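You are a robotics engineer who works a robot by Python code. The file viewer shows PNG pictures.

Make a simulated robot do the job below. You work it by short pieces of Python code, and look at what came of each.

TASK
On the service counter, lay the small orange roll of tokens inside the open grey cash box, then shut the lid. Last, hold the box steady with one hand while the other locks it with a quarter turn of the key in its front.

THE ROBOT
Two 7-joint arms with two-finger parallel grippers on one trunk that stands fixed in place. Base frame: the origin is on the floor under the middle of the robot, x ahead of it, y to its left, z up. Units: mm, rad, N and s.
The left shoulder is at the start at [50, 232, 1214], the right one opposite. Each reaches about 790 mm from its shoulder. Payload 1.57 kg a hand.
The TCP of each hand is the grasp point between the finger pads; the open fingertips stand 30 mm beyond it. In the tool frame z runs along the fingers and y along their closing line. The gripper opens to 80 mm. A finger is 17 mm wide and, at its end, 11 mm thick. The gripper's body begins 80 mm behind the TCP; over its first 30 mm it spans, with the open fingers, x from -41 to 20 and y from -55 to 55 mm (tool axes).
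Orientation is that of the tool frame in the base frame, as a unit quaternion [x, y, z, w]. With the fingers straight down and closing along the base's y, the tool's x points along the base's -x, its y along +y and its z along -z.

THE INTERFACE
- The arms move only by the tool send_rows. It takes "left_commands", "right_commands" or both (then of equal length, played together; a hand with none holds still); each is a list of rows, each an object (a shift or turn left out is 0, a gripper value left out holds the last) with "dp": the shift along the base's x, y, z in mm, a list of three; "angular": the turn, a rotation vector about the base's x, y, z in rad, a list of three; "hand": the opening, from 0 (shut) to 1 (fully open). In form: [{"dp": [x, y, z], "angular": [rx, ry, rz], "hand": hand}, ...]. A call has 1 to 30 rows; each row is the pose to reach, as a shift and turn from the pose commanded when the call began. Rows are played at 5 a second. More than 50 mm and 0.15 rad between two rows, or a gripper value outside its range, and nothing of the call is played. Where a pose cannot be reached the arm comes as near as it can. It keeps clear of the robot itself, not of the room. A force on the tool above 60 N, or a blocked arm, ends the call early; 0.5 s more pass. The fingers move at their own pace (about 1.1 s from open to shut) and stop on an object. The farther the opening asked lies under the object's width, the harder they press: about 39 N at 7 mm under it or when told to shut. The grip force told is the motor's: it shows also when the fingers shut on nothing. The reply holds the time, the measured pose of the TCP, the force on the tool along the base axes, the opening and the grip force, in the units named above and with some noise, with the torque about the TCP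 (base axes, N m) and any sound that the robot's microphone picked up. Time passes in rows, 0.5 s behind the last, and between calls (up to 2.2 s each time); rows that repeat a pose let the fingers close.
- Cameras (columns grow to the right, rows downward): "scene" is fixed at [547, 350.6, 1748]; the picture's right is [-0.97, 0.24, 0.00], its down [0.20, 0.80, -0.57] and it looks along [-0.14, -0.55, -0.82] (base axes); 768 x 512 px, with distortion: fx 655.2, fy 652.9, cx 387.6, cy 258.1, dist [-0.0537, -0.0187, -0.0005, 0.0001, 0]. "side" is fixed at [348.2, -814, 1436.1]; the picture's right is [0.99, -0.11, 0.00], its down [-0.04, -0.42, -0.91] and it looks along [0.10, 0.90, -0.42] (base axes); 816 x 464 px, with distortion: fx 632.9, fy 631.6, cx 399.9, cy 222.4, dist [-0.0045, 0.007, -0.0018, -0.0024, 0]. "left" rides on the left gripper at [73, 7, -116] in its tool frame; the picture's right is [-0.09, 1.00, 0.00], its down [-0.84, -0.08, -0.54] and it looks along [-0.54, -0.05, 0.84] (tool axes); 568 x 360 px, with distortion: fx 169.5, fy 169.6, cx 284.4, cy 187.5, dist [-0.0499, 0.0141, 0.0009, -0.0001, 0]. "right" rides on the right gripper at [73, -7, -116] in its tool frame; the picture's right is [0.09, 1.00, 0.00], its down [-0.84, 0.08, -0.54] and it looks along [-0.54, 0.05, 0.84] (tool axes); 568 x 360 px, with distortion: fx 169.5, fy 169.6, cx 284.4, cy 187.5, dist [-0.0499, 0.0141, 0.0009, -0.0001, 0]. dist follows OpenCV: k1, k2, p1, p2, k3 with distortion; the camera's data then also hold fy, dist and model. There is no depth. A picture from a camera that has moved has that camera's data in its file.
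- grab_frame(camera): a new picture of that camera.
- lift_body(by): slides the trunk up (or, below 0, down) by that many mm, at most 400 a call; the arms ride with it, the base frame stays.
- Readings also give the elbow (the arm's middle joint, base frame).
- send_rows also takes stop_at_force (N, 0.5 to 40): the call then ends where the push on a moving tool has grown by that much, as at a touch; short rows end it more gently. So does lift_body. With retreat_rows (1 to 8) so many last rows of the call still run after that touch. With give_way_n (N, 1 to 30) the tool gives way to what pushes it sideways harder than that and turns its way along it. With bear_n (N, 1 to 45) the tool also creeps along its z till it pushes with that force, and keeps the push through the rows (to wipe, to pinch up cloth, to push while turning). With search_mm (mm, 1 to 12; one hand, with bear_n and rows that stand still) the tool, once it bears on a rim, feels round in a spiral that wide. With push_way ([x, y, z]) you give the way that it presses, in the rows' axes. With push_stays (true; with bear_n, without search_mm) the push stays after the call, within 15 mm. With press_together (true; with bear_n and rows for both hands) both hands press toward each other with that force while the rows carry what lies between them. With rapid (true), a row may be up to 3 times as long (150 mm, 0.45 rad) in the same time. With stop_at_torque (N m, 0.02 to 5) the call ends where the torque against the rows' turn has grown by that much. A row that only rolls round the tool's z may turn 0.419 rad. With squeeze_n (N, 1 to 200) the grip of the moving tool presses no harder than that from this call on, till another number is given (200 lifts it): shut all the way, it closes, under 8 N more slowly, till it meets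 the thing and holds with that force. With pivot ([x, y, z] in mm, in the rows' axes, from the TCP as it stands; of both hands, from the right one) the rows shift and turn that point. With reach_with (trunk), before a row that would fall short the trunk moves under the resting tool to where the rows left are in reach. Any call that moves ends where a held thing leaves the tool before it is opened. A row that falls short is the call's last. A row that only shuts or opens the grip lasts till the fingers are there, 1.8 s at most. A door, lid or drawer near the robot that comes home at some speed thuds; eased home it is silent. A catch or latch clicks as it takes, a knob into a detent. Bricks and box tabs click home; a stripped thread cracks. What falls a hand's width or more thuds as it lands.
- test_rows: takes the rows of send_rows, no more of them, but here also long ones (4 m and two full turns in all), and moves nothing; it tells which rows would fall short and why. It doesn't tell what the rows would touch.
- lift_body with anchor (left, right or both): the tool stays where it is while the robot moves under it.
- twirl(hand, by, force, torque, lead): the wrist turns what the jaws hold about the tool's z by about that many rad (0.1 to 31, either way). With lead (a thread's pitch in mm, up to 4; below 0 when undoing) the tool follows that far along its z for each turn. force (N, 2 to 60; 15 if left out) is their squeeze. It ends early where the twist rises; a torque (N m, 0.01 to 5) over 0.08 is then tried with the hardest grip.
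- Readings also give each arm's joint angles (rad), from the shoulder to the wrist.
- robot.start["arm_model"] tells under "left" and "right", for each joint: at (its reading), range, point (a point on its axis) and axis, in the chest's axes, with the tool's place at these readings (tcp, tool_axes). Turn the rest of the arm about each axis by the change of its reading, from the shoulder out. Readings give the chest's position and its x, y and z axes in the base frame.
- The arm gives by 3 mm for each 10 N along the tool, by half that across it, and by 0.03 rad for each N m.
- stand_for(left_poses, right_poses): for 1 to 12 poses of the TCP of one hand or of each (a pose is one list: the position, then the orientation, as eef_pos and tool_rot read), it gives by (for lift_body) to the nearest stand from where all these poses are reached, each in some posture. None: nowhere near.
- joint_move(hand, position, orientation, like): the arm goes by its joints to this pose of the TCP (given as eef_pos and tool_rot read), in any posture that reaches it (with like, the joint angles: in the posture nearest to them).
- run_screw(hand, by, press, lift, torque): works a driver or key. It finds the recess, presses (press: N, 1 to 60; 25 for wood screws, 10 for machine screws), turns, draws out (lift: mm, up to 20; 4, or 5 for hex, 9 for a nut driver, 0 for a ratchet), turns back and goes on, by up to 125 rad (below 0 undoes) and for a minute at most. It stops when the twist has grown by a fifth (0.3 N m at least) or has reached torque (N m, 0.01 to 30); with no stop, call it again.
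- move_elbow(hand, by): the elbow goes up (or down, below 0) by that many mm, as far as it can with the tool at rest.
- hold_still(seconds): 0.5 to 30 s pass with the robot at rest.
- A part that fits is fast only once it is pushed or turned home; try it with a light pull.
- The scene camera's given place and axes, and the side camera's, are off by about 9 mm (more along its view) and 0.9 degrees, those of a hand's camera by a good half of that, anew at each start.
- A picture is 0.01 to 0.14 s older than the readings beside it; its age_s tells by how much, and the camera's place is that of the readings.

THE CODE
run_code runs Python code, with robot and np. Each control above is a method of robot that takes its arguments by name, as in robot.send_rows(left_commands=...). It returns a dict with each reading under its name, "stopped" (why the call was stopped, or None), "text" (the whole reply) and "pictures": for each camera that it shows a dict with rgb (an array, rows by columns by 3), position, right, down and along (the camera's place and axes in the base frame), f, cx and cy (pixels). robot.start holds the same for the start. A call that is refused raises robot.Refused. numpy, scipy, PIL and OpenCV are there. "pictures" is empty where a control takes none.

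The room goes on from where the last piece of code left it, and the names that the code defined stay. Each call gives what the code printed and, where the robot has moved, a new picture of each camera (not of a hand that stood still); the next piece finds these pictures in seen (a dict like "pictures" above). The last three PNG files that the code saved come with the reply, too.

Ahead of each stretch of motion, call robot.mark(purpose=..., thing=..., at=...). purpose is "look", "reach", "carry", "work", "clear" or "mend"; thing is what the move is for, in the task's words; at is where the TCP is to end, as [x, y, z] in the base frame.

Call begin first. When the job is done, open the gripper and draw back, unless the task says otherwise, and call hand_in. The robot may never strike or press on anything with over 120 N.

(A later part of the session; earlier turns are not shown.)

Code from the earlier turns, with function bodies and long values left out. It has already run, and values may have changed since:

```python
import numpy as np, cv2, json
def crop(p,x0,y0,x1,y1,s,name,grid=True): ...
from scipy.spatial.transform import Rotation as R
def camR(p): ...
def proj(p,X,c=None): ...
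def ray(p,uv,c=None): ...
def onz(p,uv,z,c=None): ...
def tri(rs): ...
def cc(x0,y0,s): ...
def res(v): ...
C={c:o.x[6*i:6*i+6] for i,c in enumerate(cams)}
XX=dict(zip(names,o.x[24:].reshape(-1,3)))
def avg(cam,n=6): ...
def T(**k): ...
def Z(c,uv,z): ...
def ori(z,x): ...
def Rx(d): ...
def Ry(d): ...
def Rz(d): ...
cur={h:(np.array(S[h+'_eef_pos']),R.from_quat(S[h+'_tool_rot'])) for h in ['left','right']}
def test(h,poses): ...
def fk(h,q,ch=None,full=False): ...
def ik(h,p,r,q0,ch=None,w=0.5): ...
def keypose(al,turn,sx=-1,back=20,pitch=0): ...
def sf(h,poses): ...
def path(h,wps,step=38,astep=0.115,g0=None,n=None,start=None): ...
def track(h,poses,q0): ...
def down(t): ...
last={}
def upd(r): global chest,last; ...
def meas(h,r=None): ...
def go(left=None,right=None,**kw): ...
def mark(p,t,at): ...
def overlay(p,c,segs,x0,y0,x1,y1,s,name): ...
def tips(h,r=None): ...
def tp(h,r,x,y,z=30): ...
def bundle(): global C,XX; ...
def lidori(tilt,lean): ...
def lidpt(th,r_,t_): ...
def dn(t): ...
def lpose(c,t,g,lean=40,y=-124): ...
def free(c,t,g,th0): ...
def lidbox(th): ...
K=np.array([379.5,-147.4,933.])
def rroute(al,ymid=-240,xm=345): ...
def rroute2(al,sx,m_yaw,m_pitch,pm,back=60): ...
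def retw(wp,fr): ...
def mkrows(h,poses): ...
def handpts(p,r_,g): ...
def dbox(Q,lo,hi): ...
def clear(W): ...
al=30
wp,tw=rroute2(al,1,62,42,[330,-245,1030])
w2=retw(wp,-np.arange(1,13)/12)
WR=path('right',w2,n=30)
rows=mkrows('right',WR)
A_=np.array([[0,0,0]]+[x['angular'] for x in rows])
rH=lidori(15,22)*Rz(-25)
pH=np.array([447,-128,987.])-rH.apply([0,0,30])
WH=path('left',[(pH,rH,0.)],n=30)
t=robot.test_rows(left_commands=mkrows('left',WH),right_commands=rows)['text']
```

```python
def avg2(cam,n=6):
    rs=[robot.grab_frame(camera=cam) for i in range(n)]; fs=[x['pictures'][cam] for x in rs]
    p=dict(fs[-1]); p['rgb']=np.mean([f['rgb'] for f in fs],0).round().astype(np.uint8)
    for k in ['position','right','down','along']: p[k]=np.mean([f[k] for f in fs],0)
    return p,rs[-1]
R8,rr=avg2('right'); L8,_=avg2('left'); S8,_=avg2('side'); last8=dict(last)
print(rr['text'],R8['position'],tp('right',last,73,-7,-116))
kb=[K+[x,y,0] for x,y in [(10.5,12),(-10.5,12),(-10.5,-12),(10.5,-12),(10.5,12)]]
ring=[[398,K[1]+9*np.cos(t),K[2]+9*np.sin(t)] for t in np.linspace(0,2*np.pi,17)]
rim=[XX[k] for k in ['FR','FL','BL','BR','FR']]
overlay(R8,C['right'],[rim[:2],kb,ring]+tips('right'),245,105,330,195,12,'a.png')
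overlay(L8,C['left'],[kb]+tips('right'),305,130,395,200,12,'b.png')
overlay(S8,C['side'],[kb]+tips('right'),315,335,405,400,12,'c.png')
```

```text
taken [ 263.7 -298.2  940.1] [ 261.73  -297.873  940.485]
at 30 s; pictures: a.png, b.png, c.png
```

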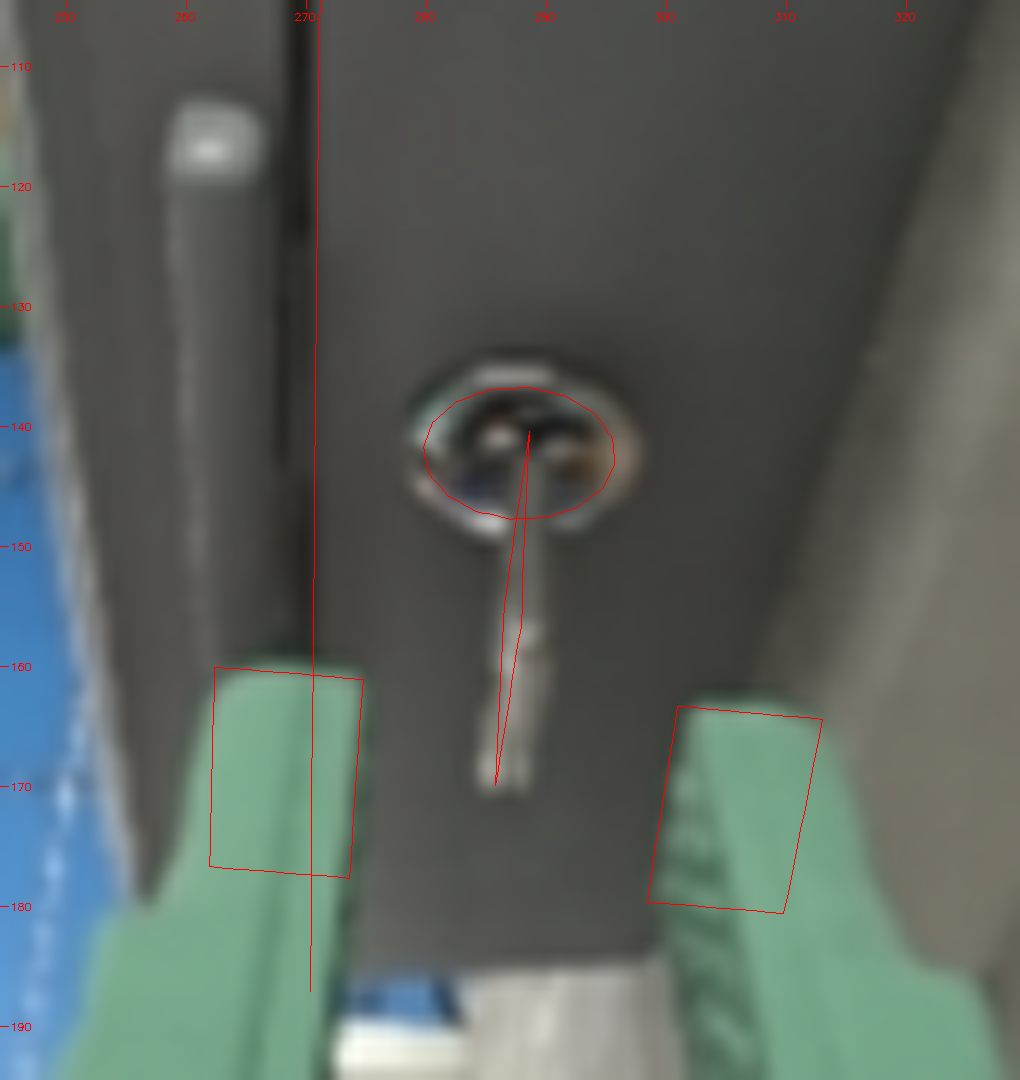

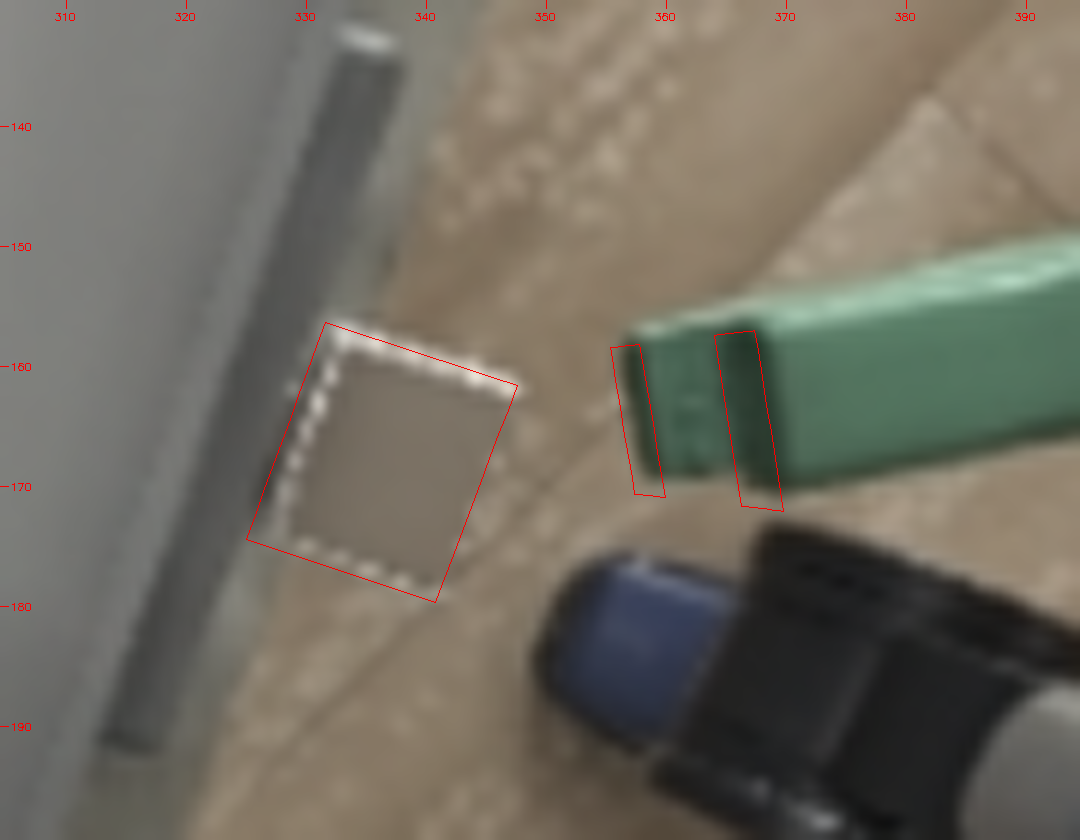

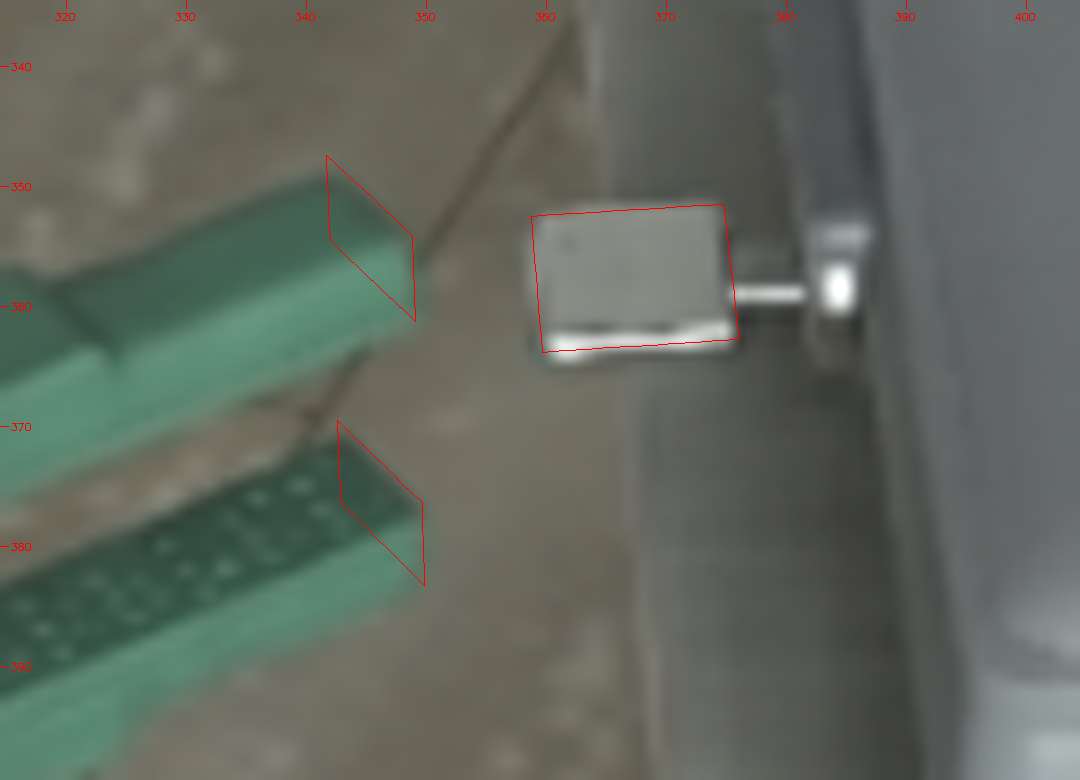

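```python
K=np.array([379.5,-147.3,932.7])
mark('work','cash box',pH+[0,0,-6])
r=robot.send_rows(left_commands=[dict(dp=[0,0,-1.5])]+[dict(dp=[0,0,-3])]*3,bear_n=18,push_way=[0,0,-1],push_stays=True); upd(r); print(r['text'])
cur['left']=meas('left')
pK,rK=keypose(al,0,-1,21)
WK=path('right',[(pK,rK,0.22)],n=5)
print(test('right',WK+[keypose(al,t,-1,21) for t in range(0,106,15)]+[keypose(al,90,-1,60)]))
if not r['stopped']:
    mark('reach','key',pK)
    r=go(right=WK); print(pK,rK.as_quat())
```

```text
time: 30.8
left_eef_pos: [439.0, -115.9, 1013.6]
left_tool_rot: [0.805, -0.546, 0.214, 0.094]
left_wrist_force: [-1.9, 4.1, 19.4]
left_mean force: [-2.44, 4.28, 19.87]
left_still pressing with: 18
left_torque: [0.0, 0.06, 0.03]
left_finger_gap: 0.0
left_grasp_force: 4.0
left_joint angles: [1.967, 0.005, -2.061, 1.602, 1.724, -0.688, -2.761]
left_elbow: [325.0, 217.7, 1319.9]
right_eef_pos: [324.4, -176.8, 934.1]
right_tool_rot: [-0.612, 0.352, -0.353, 0.613]
right_wrist_force: [-0.4, 0.3, 1.0]
right_mean force: [0.36, 0.21, 0.29]
right_torque: [0.02, 0.0, 0.02]
right_finger_gap: 23.6
right_grasp_force: 0.2
right_joint angles: [0.808, 1.189, -2.121, 2.194, 1.585, 1.143, -2.421]
right_elbow: [135.7, -500.8, 1118.6]
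left joints allow a turn about the tool's z of: [0.175, -6.283]
trunk travel left (down, up): [-383.0, 60.0]
chest position: [-2.0, 0.5, 1214.1]
chest axes: [[1.0, 0.0, 0.0017], [0.0, 1.0, -0.0009], [-0.0017, 0.0009, 1.0]]
every row is in reach
time: 33.0
left_eef_pos: [439.1, -116.0, 1013.6]
left_tool_rot: [0.805, -0.545, 0.215, 0.094]
left_wrist_force: [-1.5, 2.2, 17.1]
left_still pressing with: 18
left_torque: [0.02, 0.04, 0.01]
left_finger_gap: 0.0
left_grasp_force: 4.4
left_joint angles: [1.967, 0.005, -2.059, 1.6, 1.726, -0.689, -2.763]
left_elbow: [325.0, 217.7, 1319.9]
right_eef_pos: [361.6, -156.6, 933.7]
right_tool_rot: [-0.612, 0.352, -0.354, 0.614]
right_wrist_force: [0.1, -0.9, -0.4]
right_torque: [-0.02, -0.03, -0.01]
right_finger_gap: 18.7
right_grasp_force: 0.0
right_joint angles: [0.846, 1.105, -2.047, 2.149, 1.698, 1.087, -2.447]
right_elbow: [157.8, -488.1, 1107.1]
right joints allow a turn about the tool's z of: [5.411, -0.524]
trunk travel left (down, up): [-383.0, 60.0]
chest position: [-1.8, 0.4, 1214.0]
chest axes: [[1.0, 0.0, 0.0015], [0.0, 1.0, -0.0007], [-0.0015, 0.0007, 1.0]]
[ 361.313 -157.8    932.7  ] [ 0.612 -0.354  0.354 -0.612]
at 33 s; pictures: scene, right, side
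```

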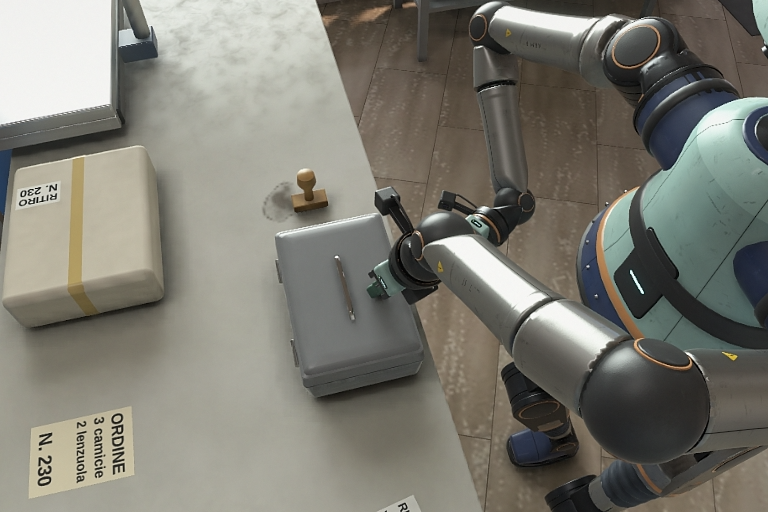

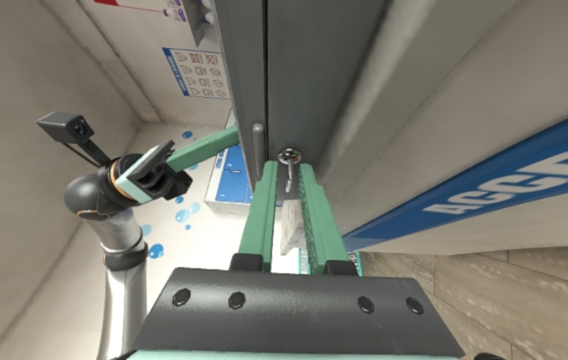

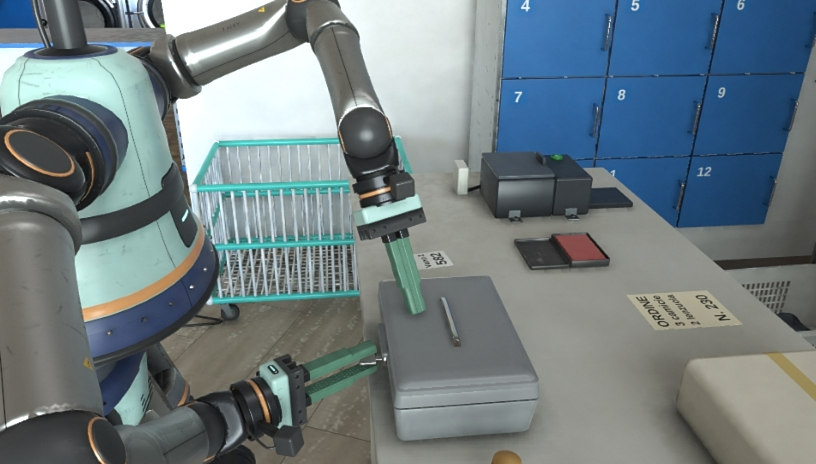

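```python
R9,rr=avg2('right'); L9,_=avg2('left'); S9,_=avg2('side'); last9=dict(last)
kb=[K+[x,y,0] for x,y in [(10.5,12),(-10.5,12),(-10.5,-12),(10.5,-12),(10.5,12)]]
print(R9['position'],tp('right',last,73,-7,-116))
overlay(R9,C['right'],[rim[:2],kb,ring]+tips('right'),250,125,330,205,12,'a.png')
overlay(L9,C['left'],[kb]+tips('right'),305,130,395,200,12,'b.png')
```

```text
[ 297.6 -279.5  940.6] [ 297.887 -277.97   940.328]
at 33 s; pictures: a.png, b.png
```

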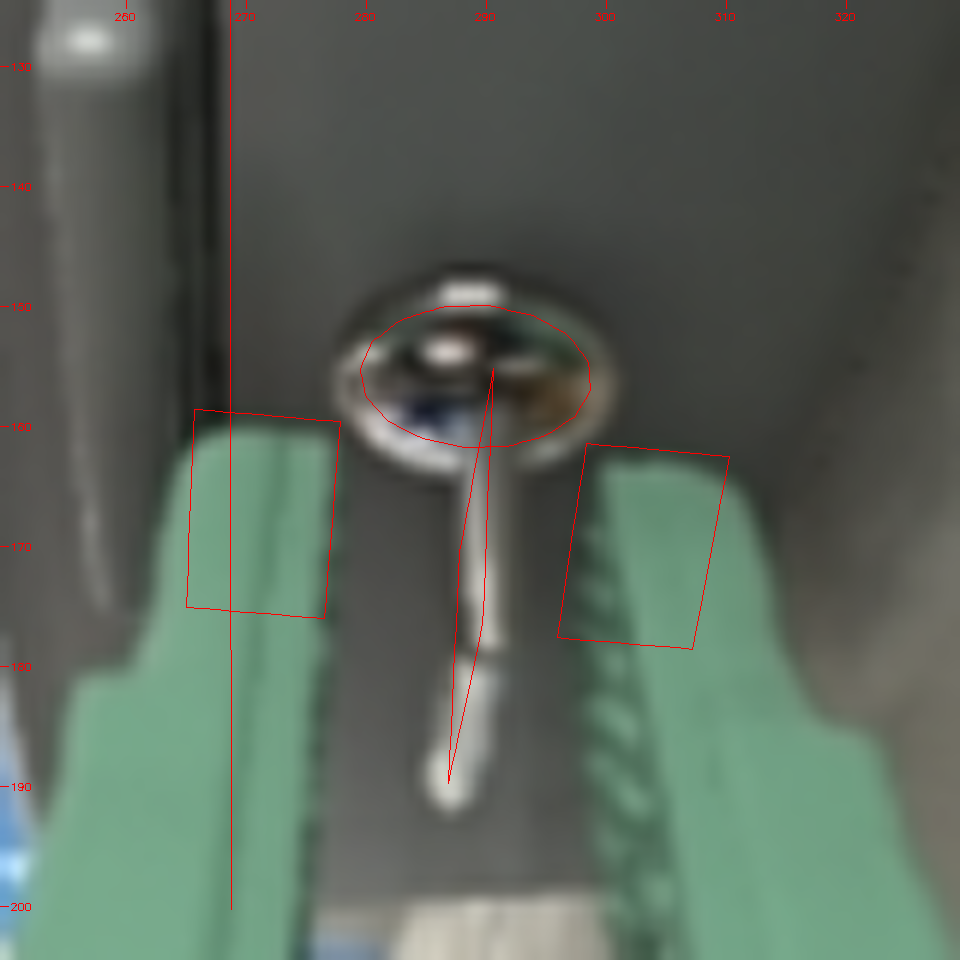

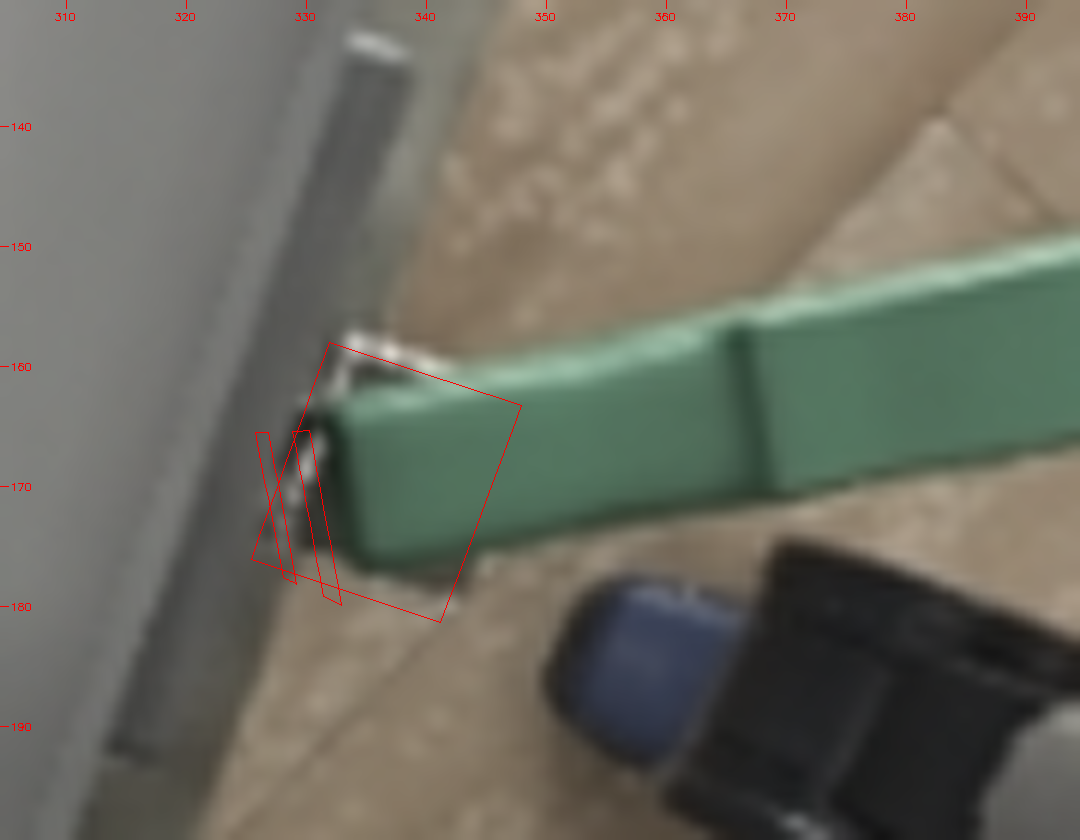

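```python
K=np.array([379.5,-147.3,932.0])
pK,rK=keypose(al,0,-1,21)
mark('work','key',keypose(al,90,-1,21)[0])
r=go(right=[(pK,rK,0.22),(pK,rK,0.)])
if not r['stopped'] and np.linalg.norm(r['right_wrist_force'])<12:
    r=go(right=[keypose(al,t,-1,21)+(0.,) for t in (1.5,3.5,6,8,10,12)],stop_at_torque=0.25)
```

```text
time: 33.9
left_eef_pos: [439.1, -116.0, 1013.6]
left_tool_rot: [0.805, -0.545, 0.215, 0.094]
left_wrist_force: [-2.3, 4.0, 17.3]
left_still pressing with: 18
left_torque: [0.0, 0.05, 0.01]
left_finger_gap: 0.0
left_grasp_force: 4.6
left_joint angles: [1.967, 0.005, -2.059, 1.6, 1.726, -0.689, -2.763]
left_elbow: [325.0, 217.7, 1319.9]
right_eef_pos: [360.7, -157.4, 932.7]
right_tool_rot: [0.613, -0.352, 0.354, -0.613]
right_wrist_force: [0.5, -1.2, 1.1]
right_torque: [-0.01, 0.07, -0.02]
right_finger_gap: 3.7
right_grasp_force: 38.7
right_joint angles: [0.843, 1.105, -2.049, 2.145, 1.693, 1.091, -2.445]
right_elbow: [155.0, -488.3, 1108.1]
right joints allow a turn about the tool's z of: [5.411, -0.524]
trunk travel left (down, up): [-383.0, 60.0]
chest position: [-1.9, 0.3, 1214.0]
chest axes: [[1.0, 0.0, 0.0016], [0.0, 1.0, -0.0007], [-0.0016, 0.0007, 1.0]]
time: 34.7
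left_eef_pos: [439.1, -116.0, 1013.6]
left_tool_rot: [0.805, -0.545, 0.215, 0.094]
left_wrist_force: [-1.9, 3.5, 17.3]
left_still pressing with: 18
left_torque: [0.01, 0.03, 0.0]
left_finger_gap: 0.0
left_grasp_force: 4.5
left_joint angles: [1.967, 0.005, -2.059, 1.6, 1.726, -0.689, -2.763]
left_elbow: [325.0, 217.7, 1319.9]
right_eef_pos: [360.7, -157.4, 932.7]
right_tool_rot: [-0.611, 0.354, -0.353, 0.614]
right_wrist_force: [0.3, -0.2, 3.0]
right_torque: [-0.08, 0.09, -0.01]
right_finger_gap: 3.7
right_grasp_force: 39.6
right_joint angles: [0.838, 1.105, -2.044, 2.145, 1.691, 1.091, -2.44]
right_elbow: [154.8, -486.3, 1107.8]
right joints allow a turn about the tool's z of: [5.411, -0.524]
trunk travel left (down, up): [-382.0, 61.0]
chest position: [-1.9, 0.3, 1213.9]
chest axes: [[1.0, 0.0, 0.0016], [0.0, 1.0, -0.0007], [-0.0016, 0.0007, 1.0]]
stopped in row 2 (right hand): the torque grew by the amount asked; the commanded pose is now the measured one
at 35 s; pictures: scene, right, side
```

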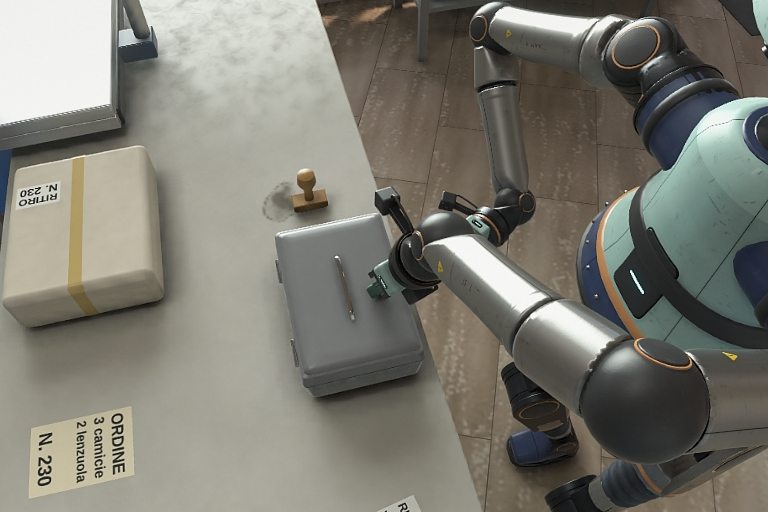

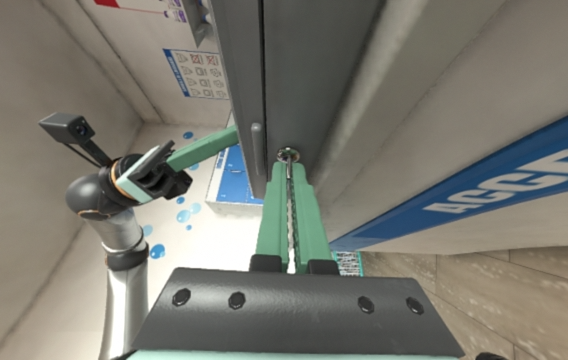

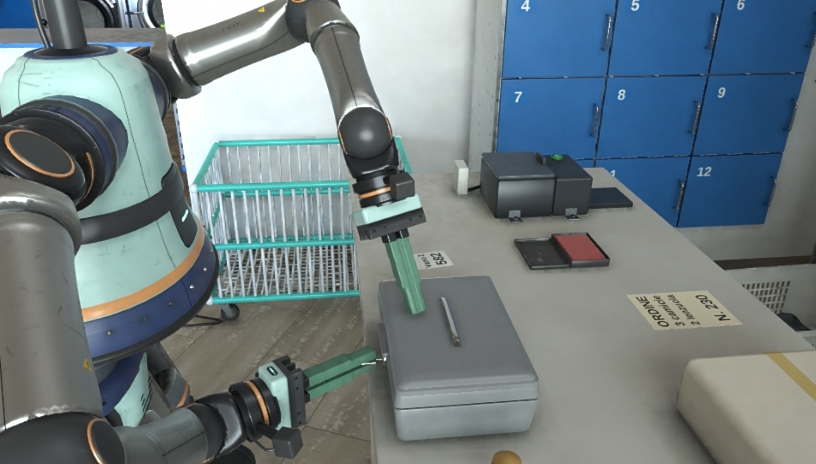

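```python
def ang(): 
    v=(meas('right')[1]*rK.inv()).as_rotvec(); return np.degrees(v).round(1)
print(ang())
K=np.array([379.0,-147.0,932.5])
print(test('right',[keypose(al,-t,-1,21) for t in range(5,91,5)]))
mark('work','key',keypose(al,-10,-1,21)[0])
r=go(right=[keypose(al,-t,-1,21)+(0.,) for t in (1.2,3,5,7.5,10)],stop_at_torque=0.25); print(ang())
```

```text
[ 0.3 -0.1  0. ]
right hand would fall short: row 13, 14, 15, 16, 17, 18 (row 13: the arm would meet the robot's body; short by 1.0 mm and 0.07 rad; the last pose is in reach with the trunk moved by -350.0 mm; with reach_with the robot looks for a place from which the rows are in reach)
time: 36.0
left_eef_pos: [439.1, -116.0, 1013.6]
left_tool_rot: [0.805, -0.545, 0.215, 0.094]
left_wrist_force: [-2.5, 2.5, 17.4]
left_still pressing with: 18
left_torque: [0.0, 0.05, 0.02]
left_finger_gap: 0.0
left_grasp_force: 4.4
left_joint angles: [1.967, 0.005, -2.059, 1.6, 1.726, -0.689, -2.763]
left_elbow: [325.0, 217.7, 1319.9]
right_eef_pos: [360.5, -158.9, 934.4]
right_tool_rot: [0.663, -0.321, 0.381, -0.559]
right_wrist_force: [0.7, 1.9, 1.0]
right_torque: [0.05, 0.1, 0.02]
right_finger_gap: 3.7
right_grasp_force: 38.9
right_joint angles: [0.869, 1.145, -2.037, 2.218, 1.813, 1.016, -2.676]
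right_elbow: [147.3, -494.5, 1117.4]
right joints allow a turn about the tool's z of: [5.585, -0.349]
trunk travel left (down, up): [-382.0, 61.0]
chest position: [-1.7, 0.5, 1214.0]
chest axes: [[1.0, 0.0, 0.0015], [0.0, 1.0, -0.0009], [-0.0015, 0.0009, 1.0]]
[-9.7  0.   0.2]
at 36 s; pictures: scene, right, side
```

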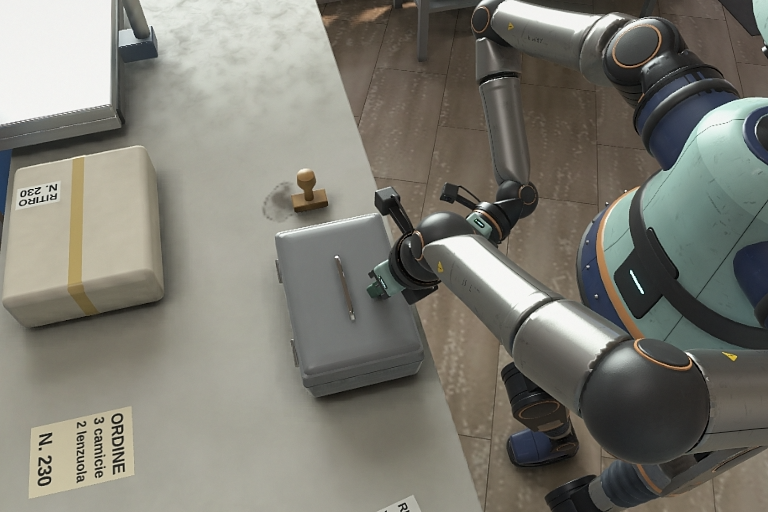

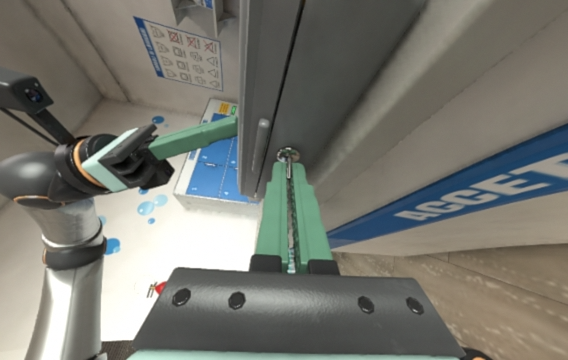

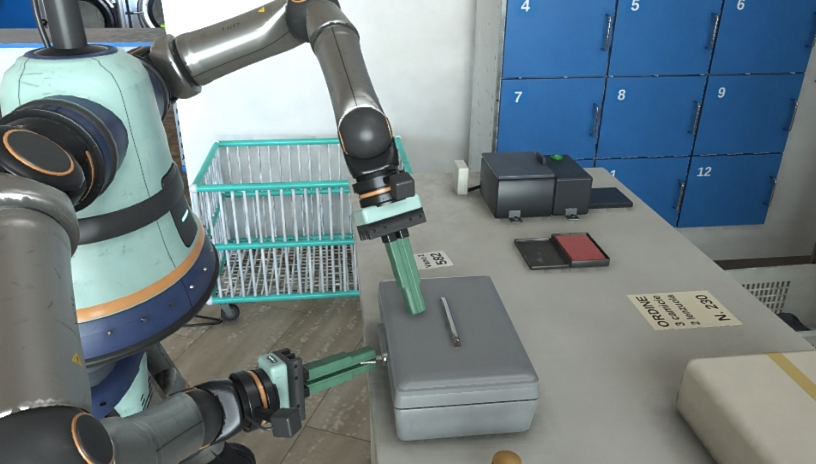

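```python
import re
def short(t):
    m=re.search(r'\(row (\d+): ([^;]*);',t); return 'OK' if t.startswith('every') else (m.group(1)+' '+m.group(2)[:34] if m else t[:100])
qn=np.array(last['right_joint angles'])
for q,e in track('right',[keypose(30,-t,-1,21) for t in range(10,91,5)],qn)[::2]: print(q.round(2),round(e,1),fk('right',q,None,True)[2][3].round(),fk('right',q,None,True)[2][5].round())
for t1 in [10,30,45,58]:
  for a2 in [-20,-10,0,40,50,60,70]:
    W=[keypose(30,-t,-1,21) for t in np.linspace(10,t1,5)]+[keypose(a_,-t1,-1,21) for a_ in np.linspace(30,a2,5)]+[keypose(a2,-t,-1,21) for t in np.linspace(t1,94,10)]
    print(t1,a2,short(test('right',W)))
```

```text
[ 0.87  1.14 -2.03  2.22  1.82  1.02 -2.69] 0.0 [ 149. -492. 1118.] [ 179. -261.  952.]
[ 0.92  1.16 -2.04  2.29  1.98  0.98 -2.95] 0.0 [ 149. -495. 1125.] [ 179. -256.  972.]
[ 1.39  0.97 -2.57  2.33  2.16  1.22 -3.  ] 7.2 [ 218. -468. 1167.] [ 182. -250.  985.]
[ 1.41  0.99 -2.57  2.26  2.14  1.13 -3.  ] 49.3 [ 215. -471. 1171.] [ 199. -263.  975.]
[ 1.44  1.04 -2.57  2.19  2.06  1.   -3.  ] 90.5 [ 202. -481. 1176.] [ 214. -285.  968.]
[ 1.48  1.15 -2.57  2.14  1.93  0.82 -3.  ] 129.6 [ 176. -496. 1186.] [ 226. -316.  970.]
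[ 1.6   1.39 -2.57  2.16  1.69  0.52 -3.  ] 165.2 [ 111. -520. 1199.] [ 226. -356.  995.]
[ 1.09  0.85 -2.01  2.49 -0.31 -1.6  -1.15] 0.0 [ 229. -441. 1111.] [ 179. -167. 1046.]
[ 1.11  0.75 -2.01  2.47 -0.24 -1.75 -1.29] 0.0 [ 249. -418. 1104.] [ 179. -147. 1048.]
10 -20 10 joint 6, 7 at its end (1 is at the
10 -10 12 joint 6, 7 at its end (1 is at the
10 0 12 the arm would meet the robot's bod
10 40 17 joint 4 at its end (1 is at the sh
10 50 OK
10 60 OK
10 70 OK
30 -20 8 the arm would meet the robot's bod
30 -10 8 the arm would meet the robot's bod
30 0 8 the arm would meet the robot's bod
30 40 16 joint 4 at its end (1 is at the sh
30 50 OK
30 60 OK
30 70 OK
45 -20 7 the arm would meet the robot's bod
45 -10 8 the arm would meet the robot's bod
45 0 8 the arm would meet the robot's bod
45 40 15 joint 4 at its end (1 is at the sh
45 50 OK
45 60 OK
45 70 OK
58 -20 7 the arm would meet the robot's bod
58 -10 7 the arm would meet the robot's bod
58 0 7 the arm would meet the robot's bod
58 40 13 joint 4 at its end (1 is at the sh
58 50 OK
58 60 OK
58 70 OK
at 36 s; pictures: scene, side
```

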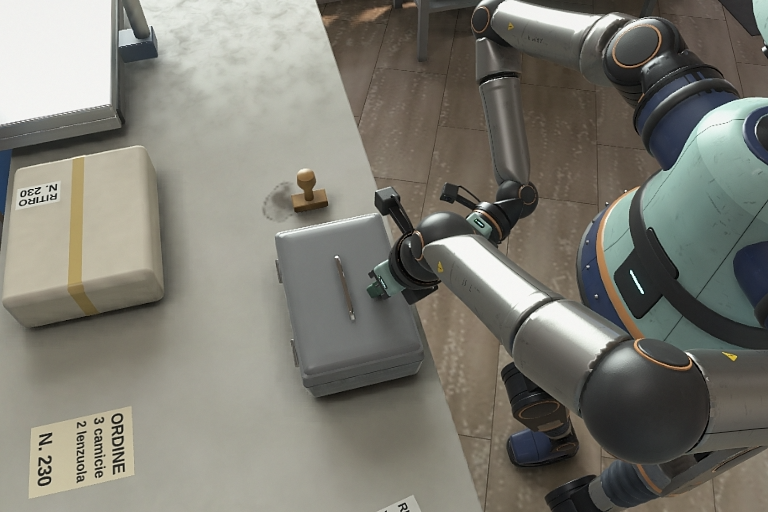

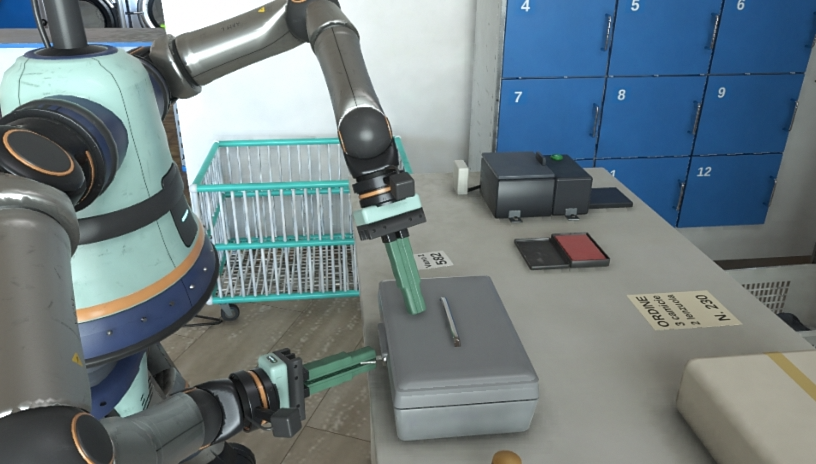

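```python
from scipy.spatial import cKDTree
def boxpts(lo,hi,st=5):
    g=[np.linspace(l,h,max(2,int((h-l)/st)+1)) for l,h in zip(lo,hi)]
    Q=np.array(np.meshgrid(*g)).reshape(3,-1).T
    return Q[((Q==np.array(lo))|(Q==np.array(hi))).any(1)]
def cyl(rad,z0,z1): return np.array([[rad*np.cos(t),rad*np.sin(t),z] for t in np.linspace(0,6.28,30) for z in np.arange(z0,z1,6)])
def hmodel(h,g):
    cy=7 if h=='left' else -7
    return dict(fing=np.vstack([boxpts([-8.5,g/2,-80],[8.5,g/2+13,30]),boxpts([-8.5,-g/2-13,-80],[8.5,-g/2,30])]),body=np.vstack([boxpts([-20,-48,-125],[20,48,-80]),boxpts([-41,-25,-125],[-20,25,-80])]),
      cam=np.vstack([boxpts([58,cy-20,-146],[101,cy+20,-104]),boxpts([25,cy-8,-150],[70,cy+8,-125])]),wrist=cyl(38,-245,-125))
HL=hmodel('left',0); HR=hmodel('right',4)
def cl2(W,lp=None):
    pl,rl=lp or meas('left'); out={}
    for kl,vl in HL.items():
        tr=cKDTree(pl+rl.apply(vl))
        for kr,vr in HR.items(): out[kl+'/'+kr]=min(tr.query(w[0]+w[1].apply(vr))[0].min() for w in W)
    Q=np.vstack([w[0]+w[1].apply(np.vstack(list(HR.values()))) for w in W])
    o={k:round(float(v)) for k,v in sorted(out.items(),key=lambda kv:kv[1])[:3]}
    o.update(box=round(dbox(Q,[402,-271,899],[570,-23,980])),tab=round(dbox(Q,[395,-184,953],[403,-112,964])),counter=round(dbox(Q,[375,-1200,0],[1000,600,900])))
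    return o
for a2 in [46,50,55,60]:
    W=[keypose(a_,-10,-1,21) for a_ in np.linspace(30,a2,6)[1:]]+[keypose(a2,-t,-1,21) for t in np.arange(14,95,4)]
    print(a2,cl2(W),short(test('right',W+[keypose(a2,-90,-1,50)])))
    for q,e in track('right',W,qn)[1::3]: print('  ',q.round(2),round(e,1))
pl,rl=meas('left')
overlay(R9,C['right'],list(pl+rl.apply(np.vstack(list(HL.values()))[::9])),20,90,260,260,5,'a.png')
pr_,rr_=meas('right',last9)
overlay(L9,C['left'],list(pr_+rr_.apply(np.vstack(list(hmodel('right',18).values()))[::9])),320,20,568,220,5,'b.png')
```

```text
46 {'body/cam': 11, 'wrist/cam': 41, 'fing/cam': 47, 'box': 11, 'tab': 7, 'counter': 13} 19 joint 4 at its end (1 is at the sh
   [ 0.93  1.2  -2.05  2.2   1.72  0.86 -2.55] 0.0
   [ 1.04  1.26 -2.07  2.13  1.46  0.68 -2.25] 0.0
   [ 1.11  1.31 -2.07  2.25  1.81  0.52 -2.68] 0.0
   [ 1.62  1.2  -2.57  2.33  2.17  0.62 -3.  ] 7.2
   [ 1.65  1.2  -2.57  2.25  2.11  0.51 -3.  ] 56.8
   [ 1.69  1.23 -2.57  2.18  2.03  0.37 -3.  ] 104.6
   [ 1.78  1.3  -2.57  2.13  1.89  0.17 -3.  ] 149.4
   [ 1.28  0.89 -1.89  2.51  0.23 -1.45 -1.28] 1.8
   [ 1.31  0.72 -1.9   2.48  0.33 -1.69 -1.34] 0.0
50 {'body/cam': 2, 'wrist/cam': 33, 'fing/cam': 36, 'box': 11, 'tab': 7, 'counter': 13} 27 joint 4 at its end (1 is at the sh
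   [ 0.95  1.22 -2.05  2.19  1.68  0.83 -2.51] 0.0
   [ 1.09  1.27 -2.1   2.1   1.32  0.63 -2.08] 0.0
   [ 1.15  1.33 -2.07  2.22  1.67  0.42 -2.51] 0.0
   [ 1.68  1.23 -2.57  2.32  2.19  0.49 -3.  ] 2.6
   [ 1.7   1.21 -2.57  2.24  2.14  0.4  -3.  ] 52.2
   [ 1.75  1.21 -2.57  2.17  2.07  0.26 -3.  ] 100.0
   [ 1.82  1.24 -2.57  2.11  1.97  0.09 -3.  ] 145.2
   [ 1.47  0.88 -2.01  2.51  0.38 -1.37 -1.22] 0.0
   [ 1.49  0.69 -2.    2.46  0.5  -1.6  -1.25] 0.0
55 {'body/cam': 1, 'wrist/cam': 22, 'fing/cam': 24, 'box': 11, 'tab': 7, 'counter': 13} 27 joint 4 at its end (1 is at the sh
   [ 0.97  1.23 -2.06  2.18  1.64  0.79 -2.45] 0.0
   [ 1.19  1.27 -2.16  2.06  1.13  0.6  -1.86] 0.0
   [ 1.22  1.34 -2.08  2.18  1.38  0.32 -2.19] 0.0
   [ 1.68  1.28 -2.49  2.3   2.21  0.3  -3.  ] 0.0
   [ 1.77  1.21 -2.57  2.23  2.19  0.26 -3.  ] 46.1
   [ 1.81  1.18 -2.57  2.15  2.14  0.14 -3.  ] 93.9
   [ 1.48  1.08 -1.99  2.49  0.45 -1.02 -1.27] 0.0
   [ 1.53  0.89 -1.99  2.48  0.54 -1.3  -1.28] 0.0
   [ 1.56  0.69 -1.99  2.43  0.65 -1.53 -1.28] 0.0
60 {'body/cam': 1, 'fing/cam': 13, 'wrist/cam': 17, 'box': 11, 'tab': 7, 'counter': 13} OK
   [ 0.99  1.24 -2.06  2.16  1.58  0.75 -2.39] 0.0
   [ 1.29  1.25 -2.24  2.    0.95  0.61 -1.65] 0.0
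   [ 1.36  1.33 -2.19  2.13  1.01  0.3  -1.77] 0.0
   [ 0.85  1.38 -1.52  2.25  0.89 -0.1  -1.76] 0.0
   [ 0.86  1.35 -1.42  2.35  0.73 -0.43 -1.63] 0.0
   [ 0.94  1.26 -1.4   2.41  0.69 -0.78 -1.61] 0.0
   [ 1.02  1.11 -1.41  2.45  0.68 -1.12 -1.6 ] 0.0
   [ 1.09  0.94 -1.46  2.44  0.67 -1.43 -1.6 ] 0.0
   [ 1.15  0.75 -1.52  2.39  0.67 -1.7  -1.6 ] 0.0
at 36 s; pictures: scene, side, a.png, b.png
```

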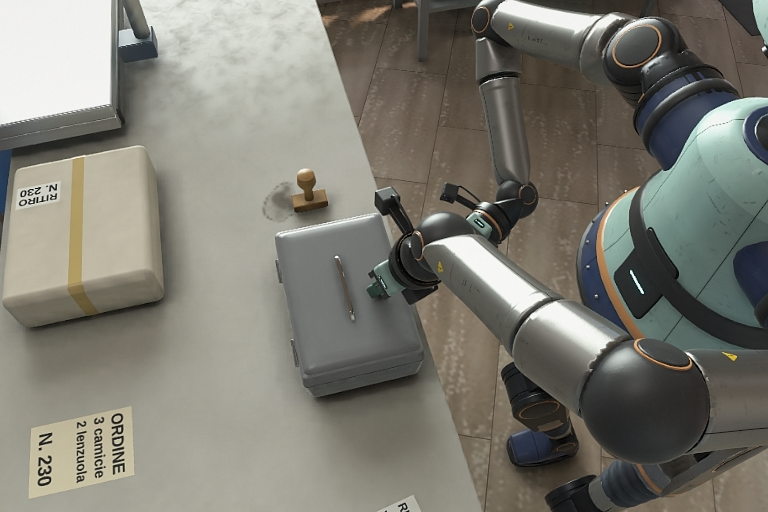

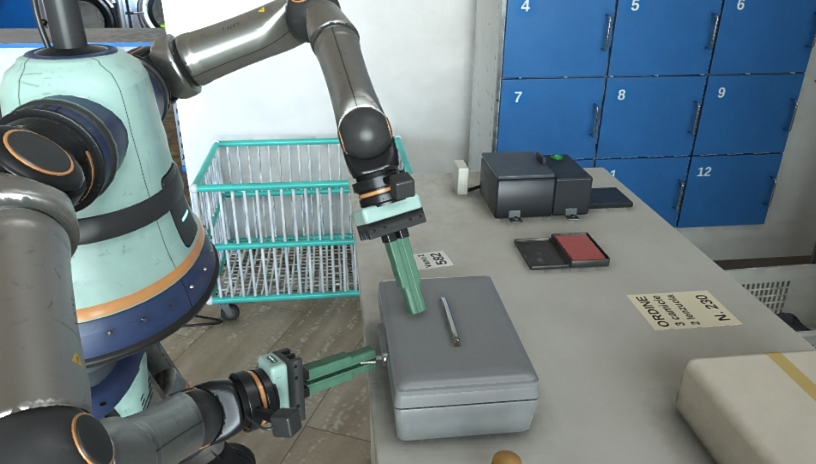

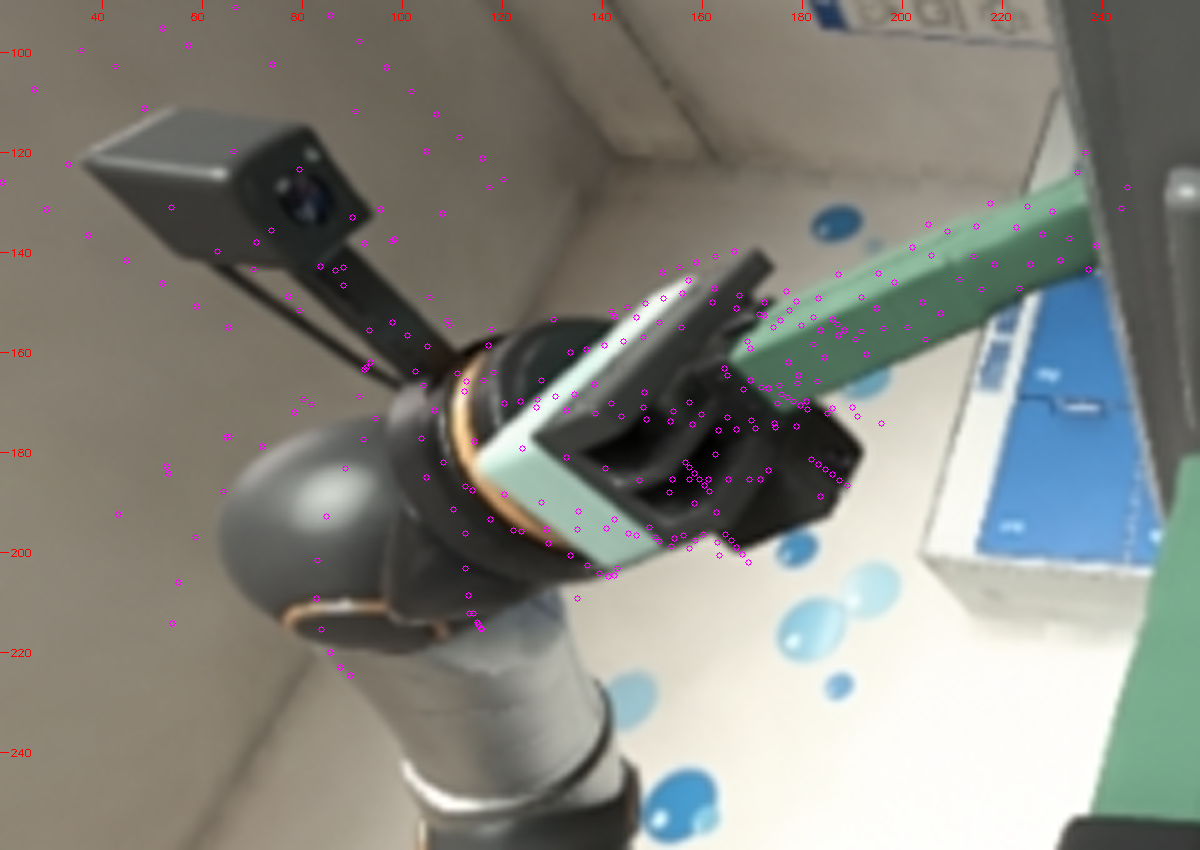

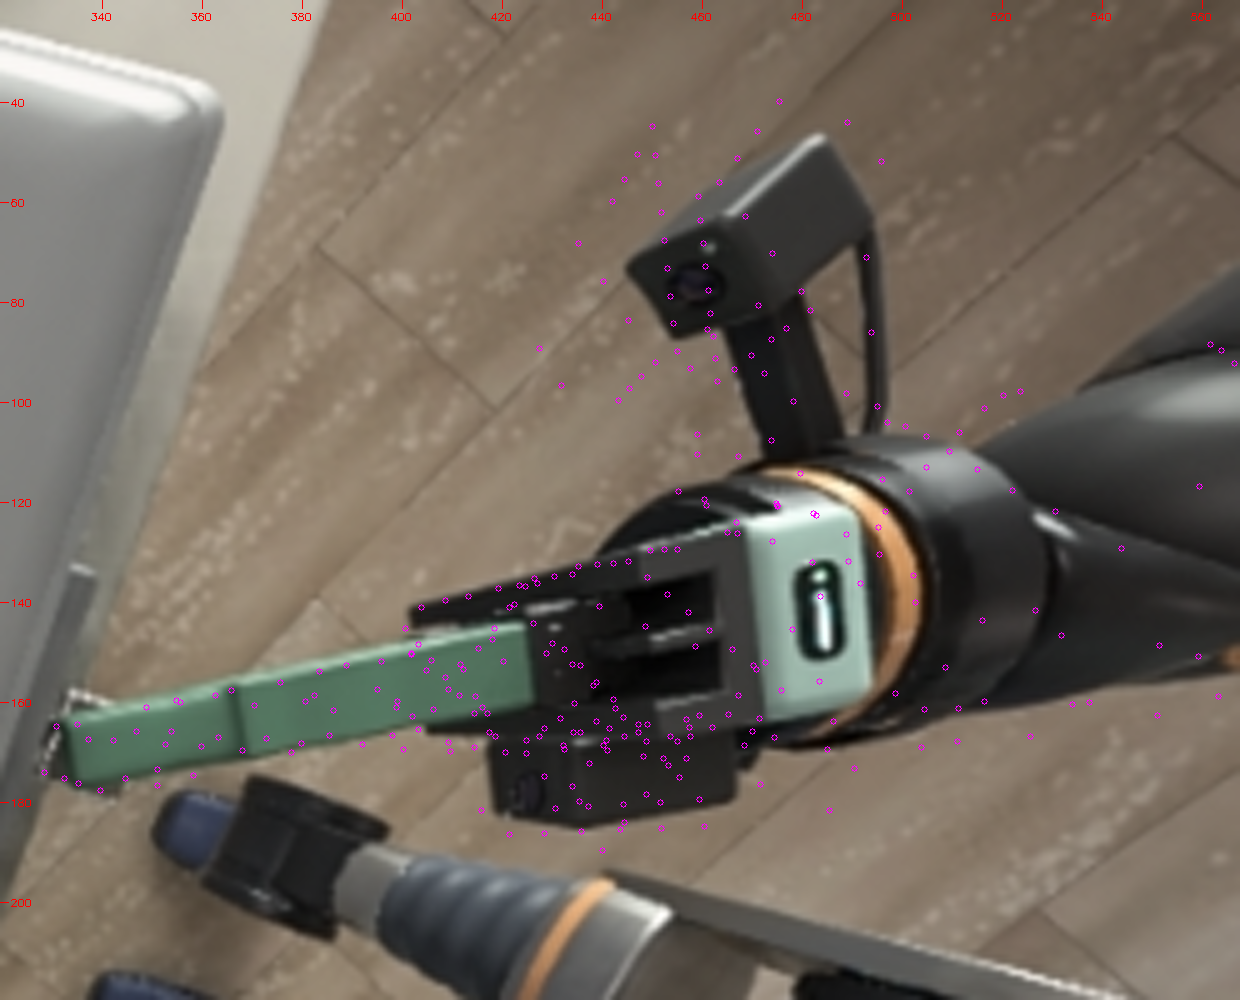

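```python
pl,rl=meas('left'); cur['left']=(pl,rl)
pivT=np.array([-7.5,7,30.]); piv=pl+rl.apply(pivT); print(piv)
for rv in [(-22,0,0),(-22,8,0),(-26,8,0)]:
    dR=R.from_rotvec(np.radians(rv)); lp=(piv+dR.apply(pl-piv),dR*rl)
    WL=[(piv+R.from_rotvec(np.radians(rv)*s).apply(pl-piv),R.from_rotvec(np.radians(rv)*s)*rl) for s in np.linspace(0,1,7)[1:]]
    print(rv,short(test('left',WL)),[q.round(2).tolist() for q,e in track('left',WL,last['left_joint angles'])[1::2]],'lowest body',(lp[0]+lp[1].apply(HL['body']))[:,2].min().round())
    for a2 in [60,68,76]:
        W=[keypose(a_,-10,-1,21) for a_ in np.linspace(30,a2,6)[1:]]+[keypose(a2,-t,-1,21) for t in np.arange(14,95,8)]+[keypose(a2,-90,-1,60)]
        print('   ',a2,cl2(W,lp))
for a2 in [58,62,66,70,76,82]:
    W=[keypose(a_,-10,-1,21) for a_ in np.linspace(30,a2,11)[1:]]+[keypose(a2,-t,-1,21) for t in np.arange(12,95,2)]
    Q=np.array([q for q,e in track('right',W,qn)])
    print(a2,np.abs(np.diff(Q[9:],axis=0)).max(0).round(2),Q[9].round(2),Q[-1].round(2),short(test('right',W[1::2]+[keypose(a2,-90,-1,60)])))
```

```text
[ 437.634 -124.011  982.958]
(-22, 0, 0) OK [[1.95, 0.09, -2.08, 1.68, 1.63, -0.54, -2.69], [1.91, 0.16, -2.1, 1.74, 1.49, -0.41, -2.6], [1.82, 0.26, -2.07, 1.78, 1.28, -0.32, -2.48]] lowest body 1031.0
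    60 {'body/cam': 29, 'cam/cam': 34, 'body/body': 48, 'box': 11, 'tab': 7, 'counter': 13}
    68 {'cam/cam': 22, 'body/cam': 29, 'body/body': 36, 'box': 11, 'tab': 7, 'counter': 14}
    76 {'cam/cam': 15, 'body/body': 21, 'body/wrist': 31, 'box': 3, 'tab': 7, 'counter': 3}
(-22, 8, 0) OK [[1.91, 0.1, -2.05, 1.64, 1.72, -0.59, -2.8], [1.84, 0.19, -2.02, 1.66, 1.74, -0.49, -2.86], [1.74, 0.28, -1.97, 1.67, 1.79, -0.43, -2.98]] lowest body 1032.0
    60 {'body/cam': 30, 'cam/cam': 49, 'fing/cam': 52, 'box': 11, 'tab': 7, 'counter': 13}
    68 {'body/cam': 30, 'cam/cam': 32, 'fing/cam': 43, 'box': 11, 'tab': 7, 'counter': 14}
    76 {'cam/cam': 22, 'body/cam': 30, 'body/body': 33, 'box': 3, 'tab': 7, 'counter': 3}
(-26, 8, 0) OK [[1.91, 0.12, -2.05, 1.65, 1.71, -0.56, -2.79], [1.82, 0.22, -2.02, 1.68, 1.72, -0.44, -2.86], [1.69, 0.32, -1.95, 1.69, 1.77, -0.37, -3.0]] lowest body 1024.0
    60 {'body/cam': 37, 'cam/cam': 54, 'fing/fing': 57, 'box': 11, 'tab': 7, 'counter': 13}
    68 {'body/cam': 37, 'cam/cam': 39, 'fing/cam': 48, 'box': 11, 'tab': 7, 'counter': 14}
    76 {'cam/cam': 32, 'body/body': 37, 'body/cam': 37, 'box': 3, 'tab': 7, 'counter': 3}
58 [0.33 0.05 0.53 0.35 1.65 0.85 1.69] [ 1.23  1.26 -2.19  2.02  1.01  0.6  -1.73] [ 1.63  0.68 -2.02  2.41  0.75 -1.46 -1.28] 27 joint 4 at its end (1 is at the sh
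62 [0.04 0.03 0.07 0.02 0.03 0.06 0.03] [ 1.31  1.24 -2.25  1.98  0.88  0.62 -1.57] [ 1.54  0.72 -1.88  2.37  0.83 -1.5  -1.41] OK
66 [0.04 0.04 0.03 0.02 0.03 0.05 0.01] [ 1.39  1.21 -2.31  1.93  0.76  0.66 -1.43] [ 2.09  0.43 -2.41  2.33  1.06 -1.01 -1.15] OK
70 [0.04 0.04 0.06 0.02 0.5  0.06 0.51] [ 1.45  1.18 -2.37  1.88  0.67  0.71 -1.32] [ 1.95  0.57 -2.23  2.28 -1.99  1.14  1.79] OK
76 [0.04 0.03 0.03 0.02 0.19 0.04 0.2 ] [ 1.52  1.11 -2.43  1.8   0.57  0.8  -1.18] [ 2.13  0.43 -2.41  2.2  -1.75  0.91  1.7 ] OK
82 [0.04 0.04 0.02 0.02 0.11 0.04 0.12] [ 1.57  1.04 -2.48  1.72  0.5   0.9  -1.09] [ 2.21  0.33 -2.51  2.12 -1.47  0.78  1.5 ] OK
at 36 s; pictures: scene, side
```

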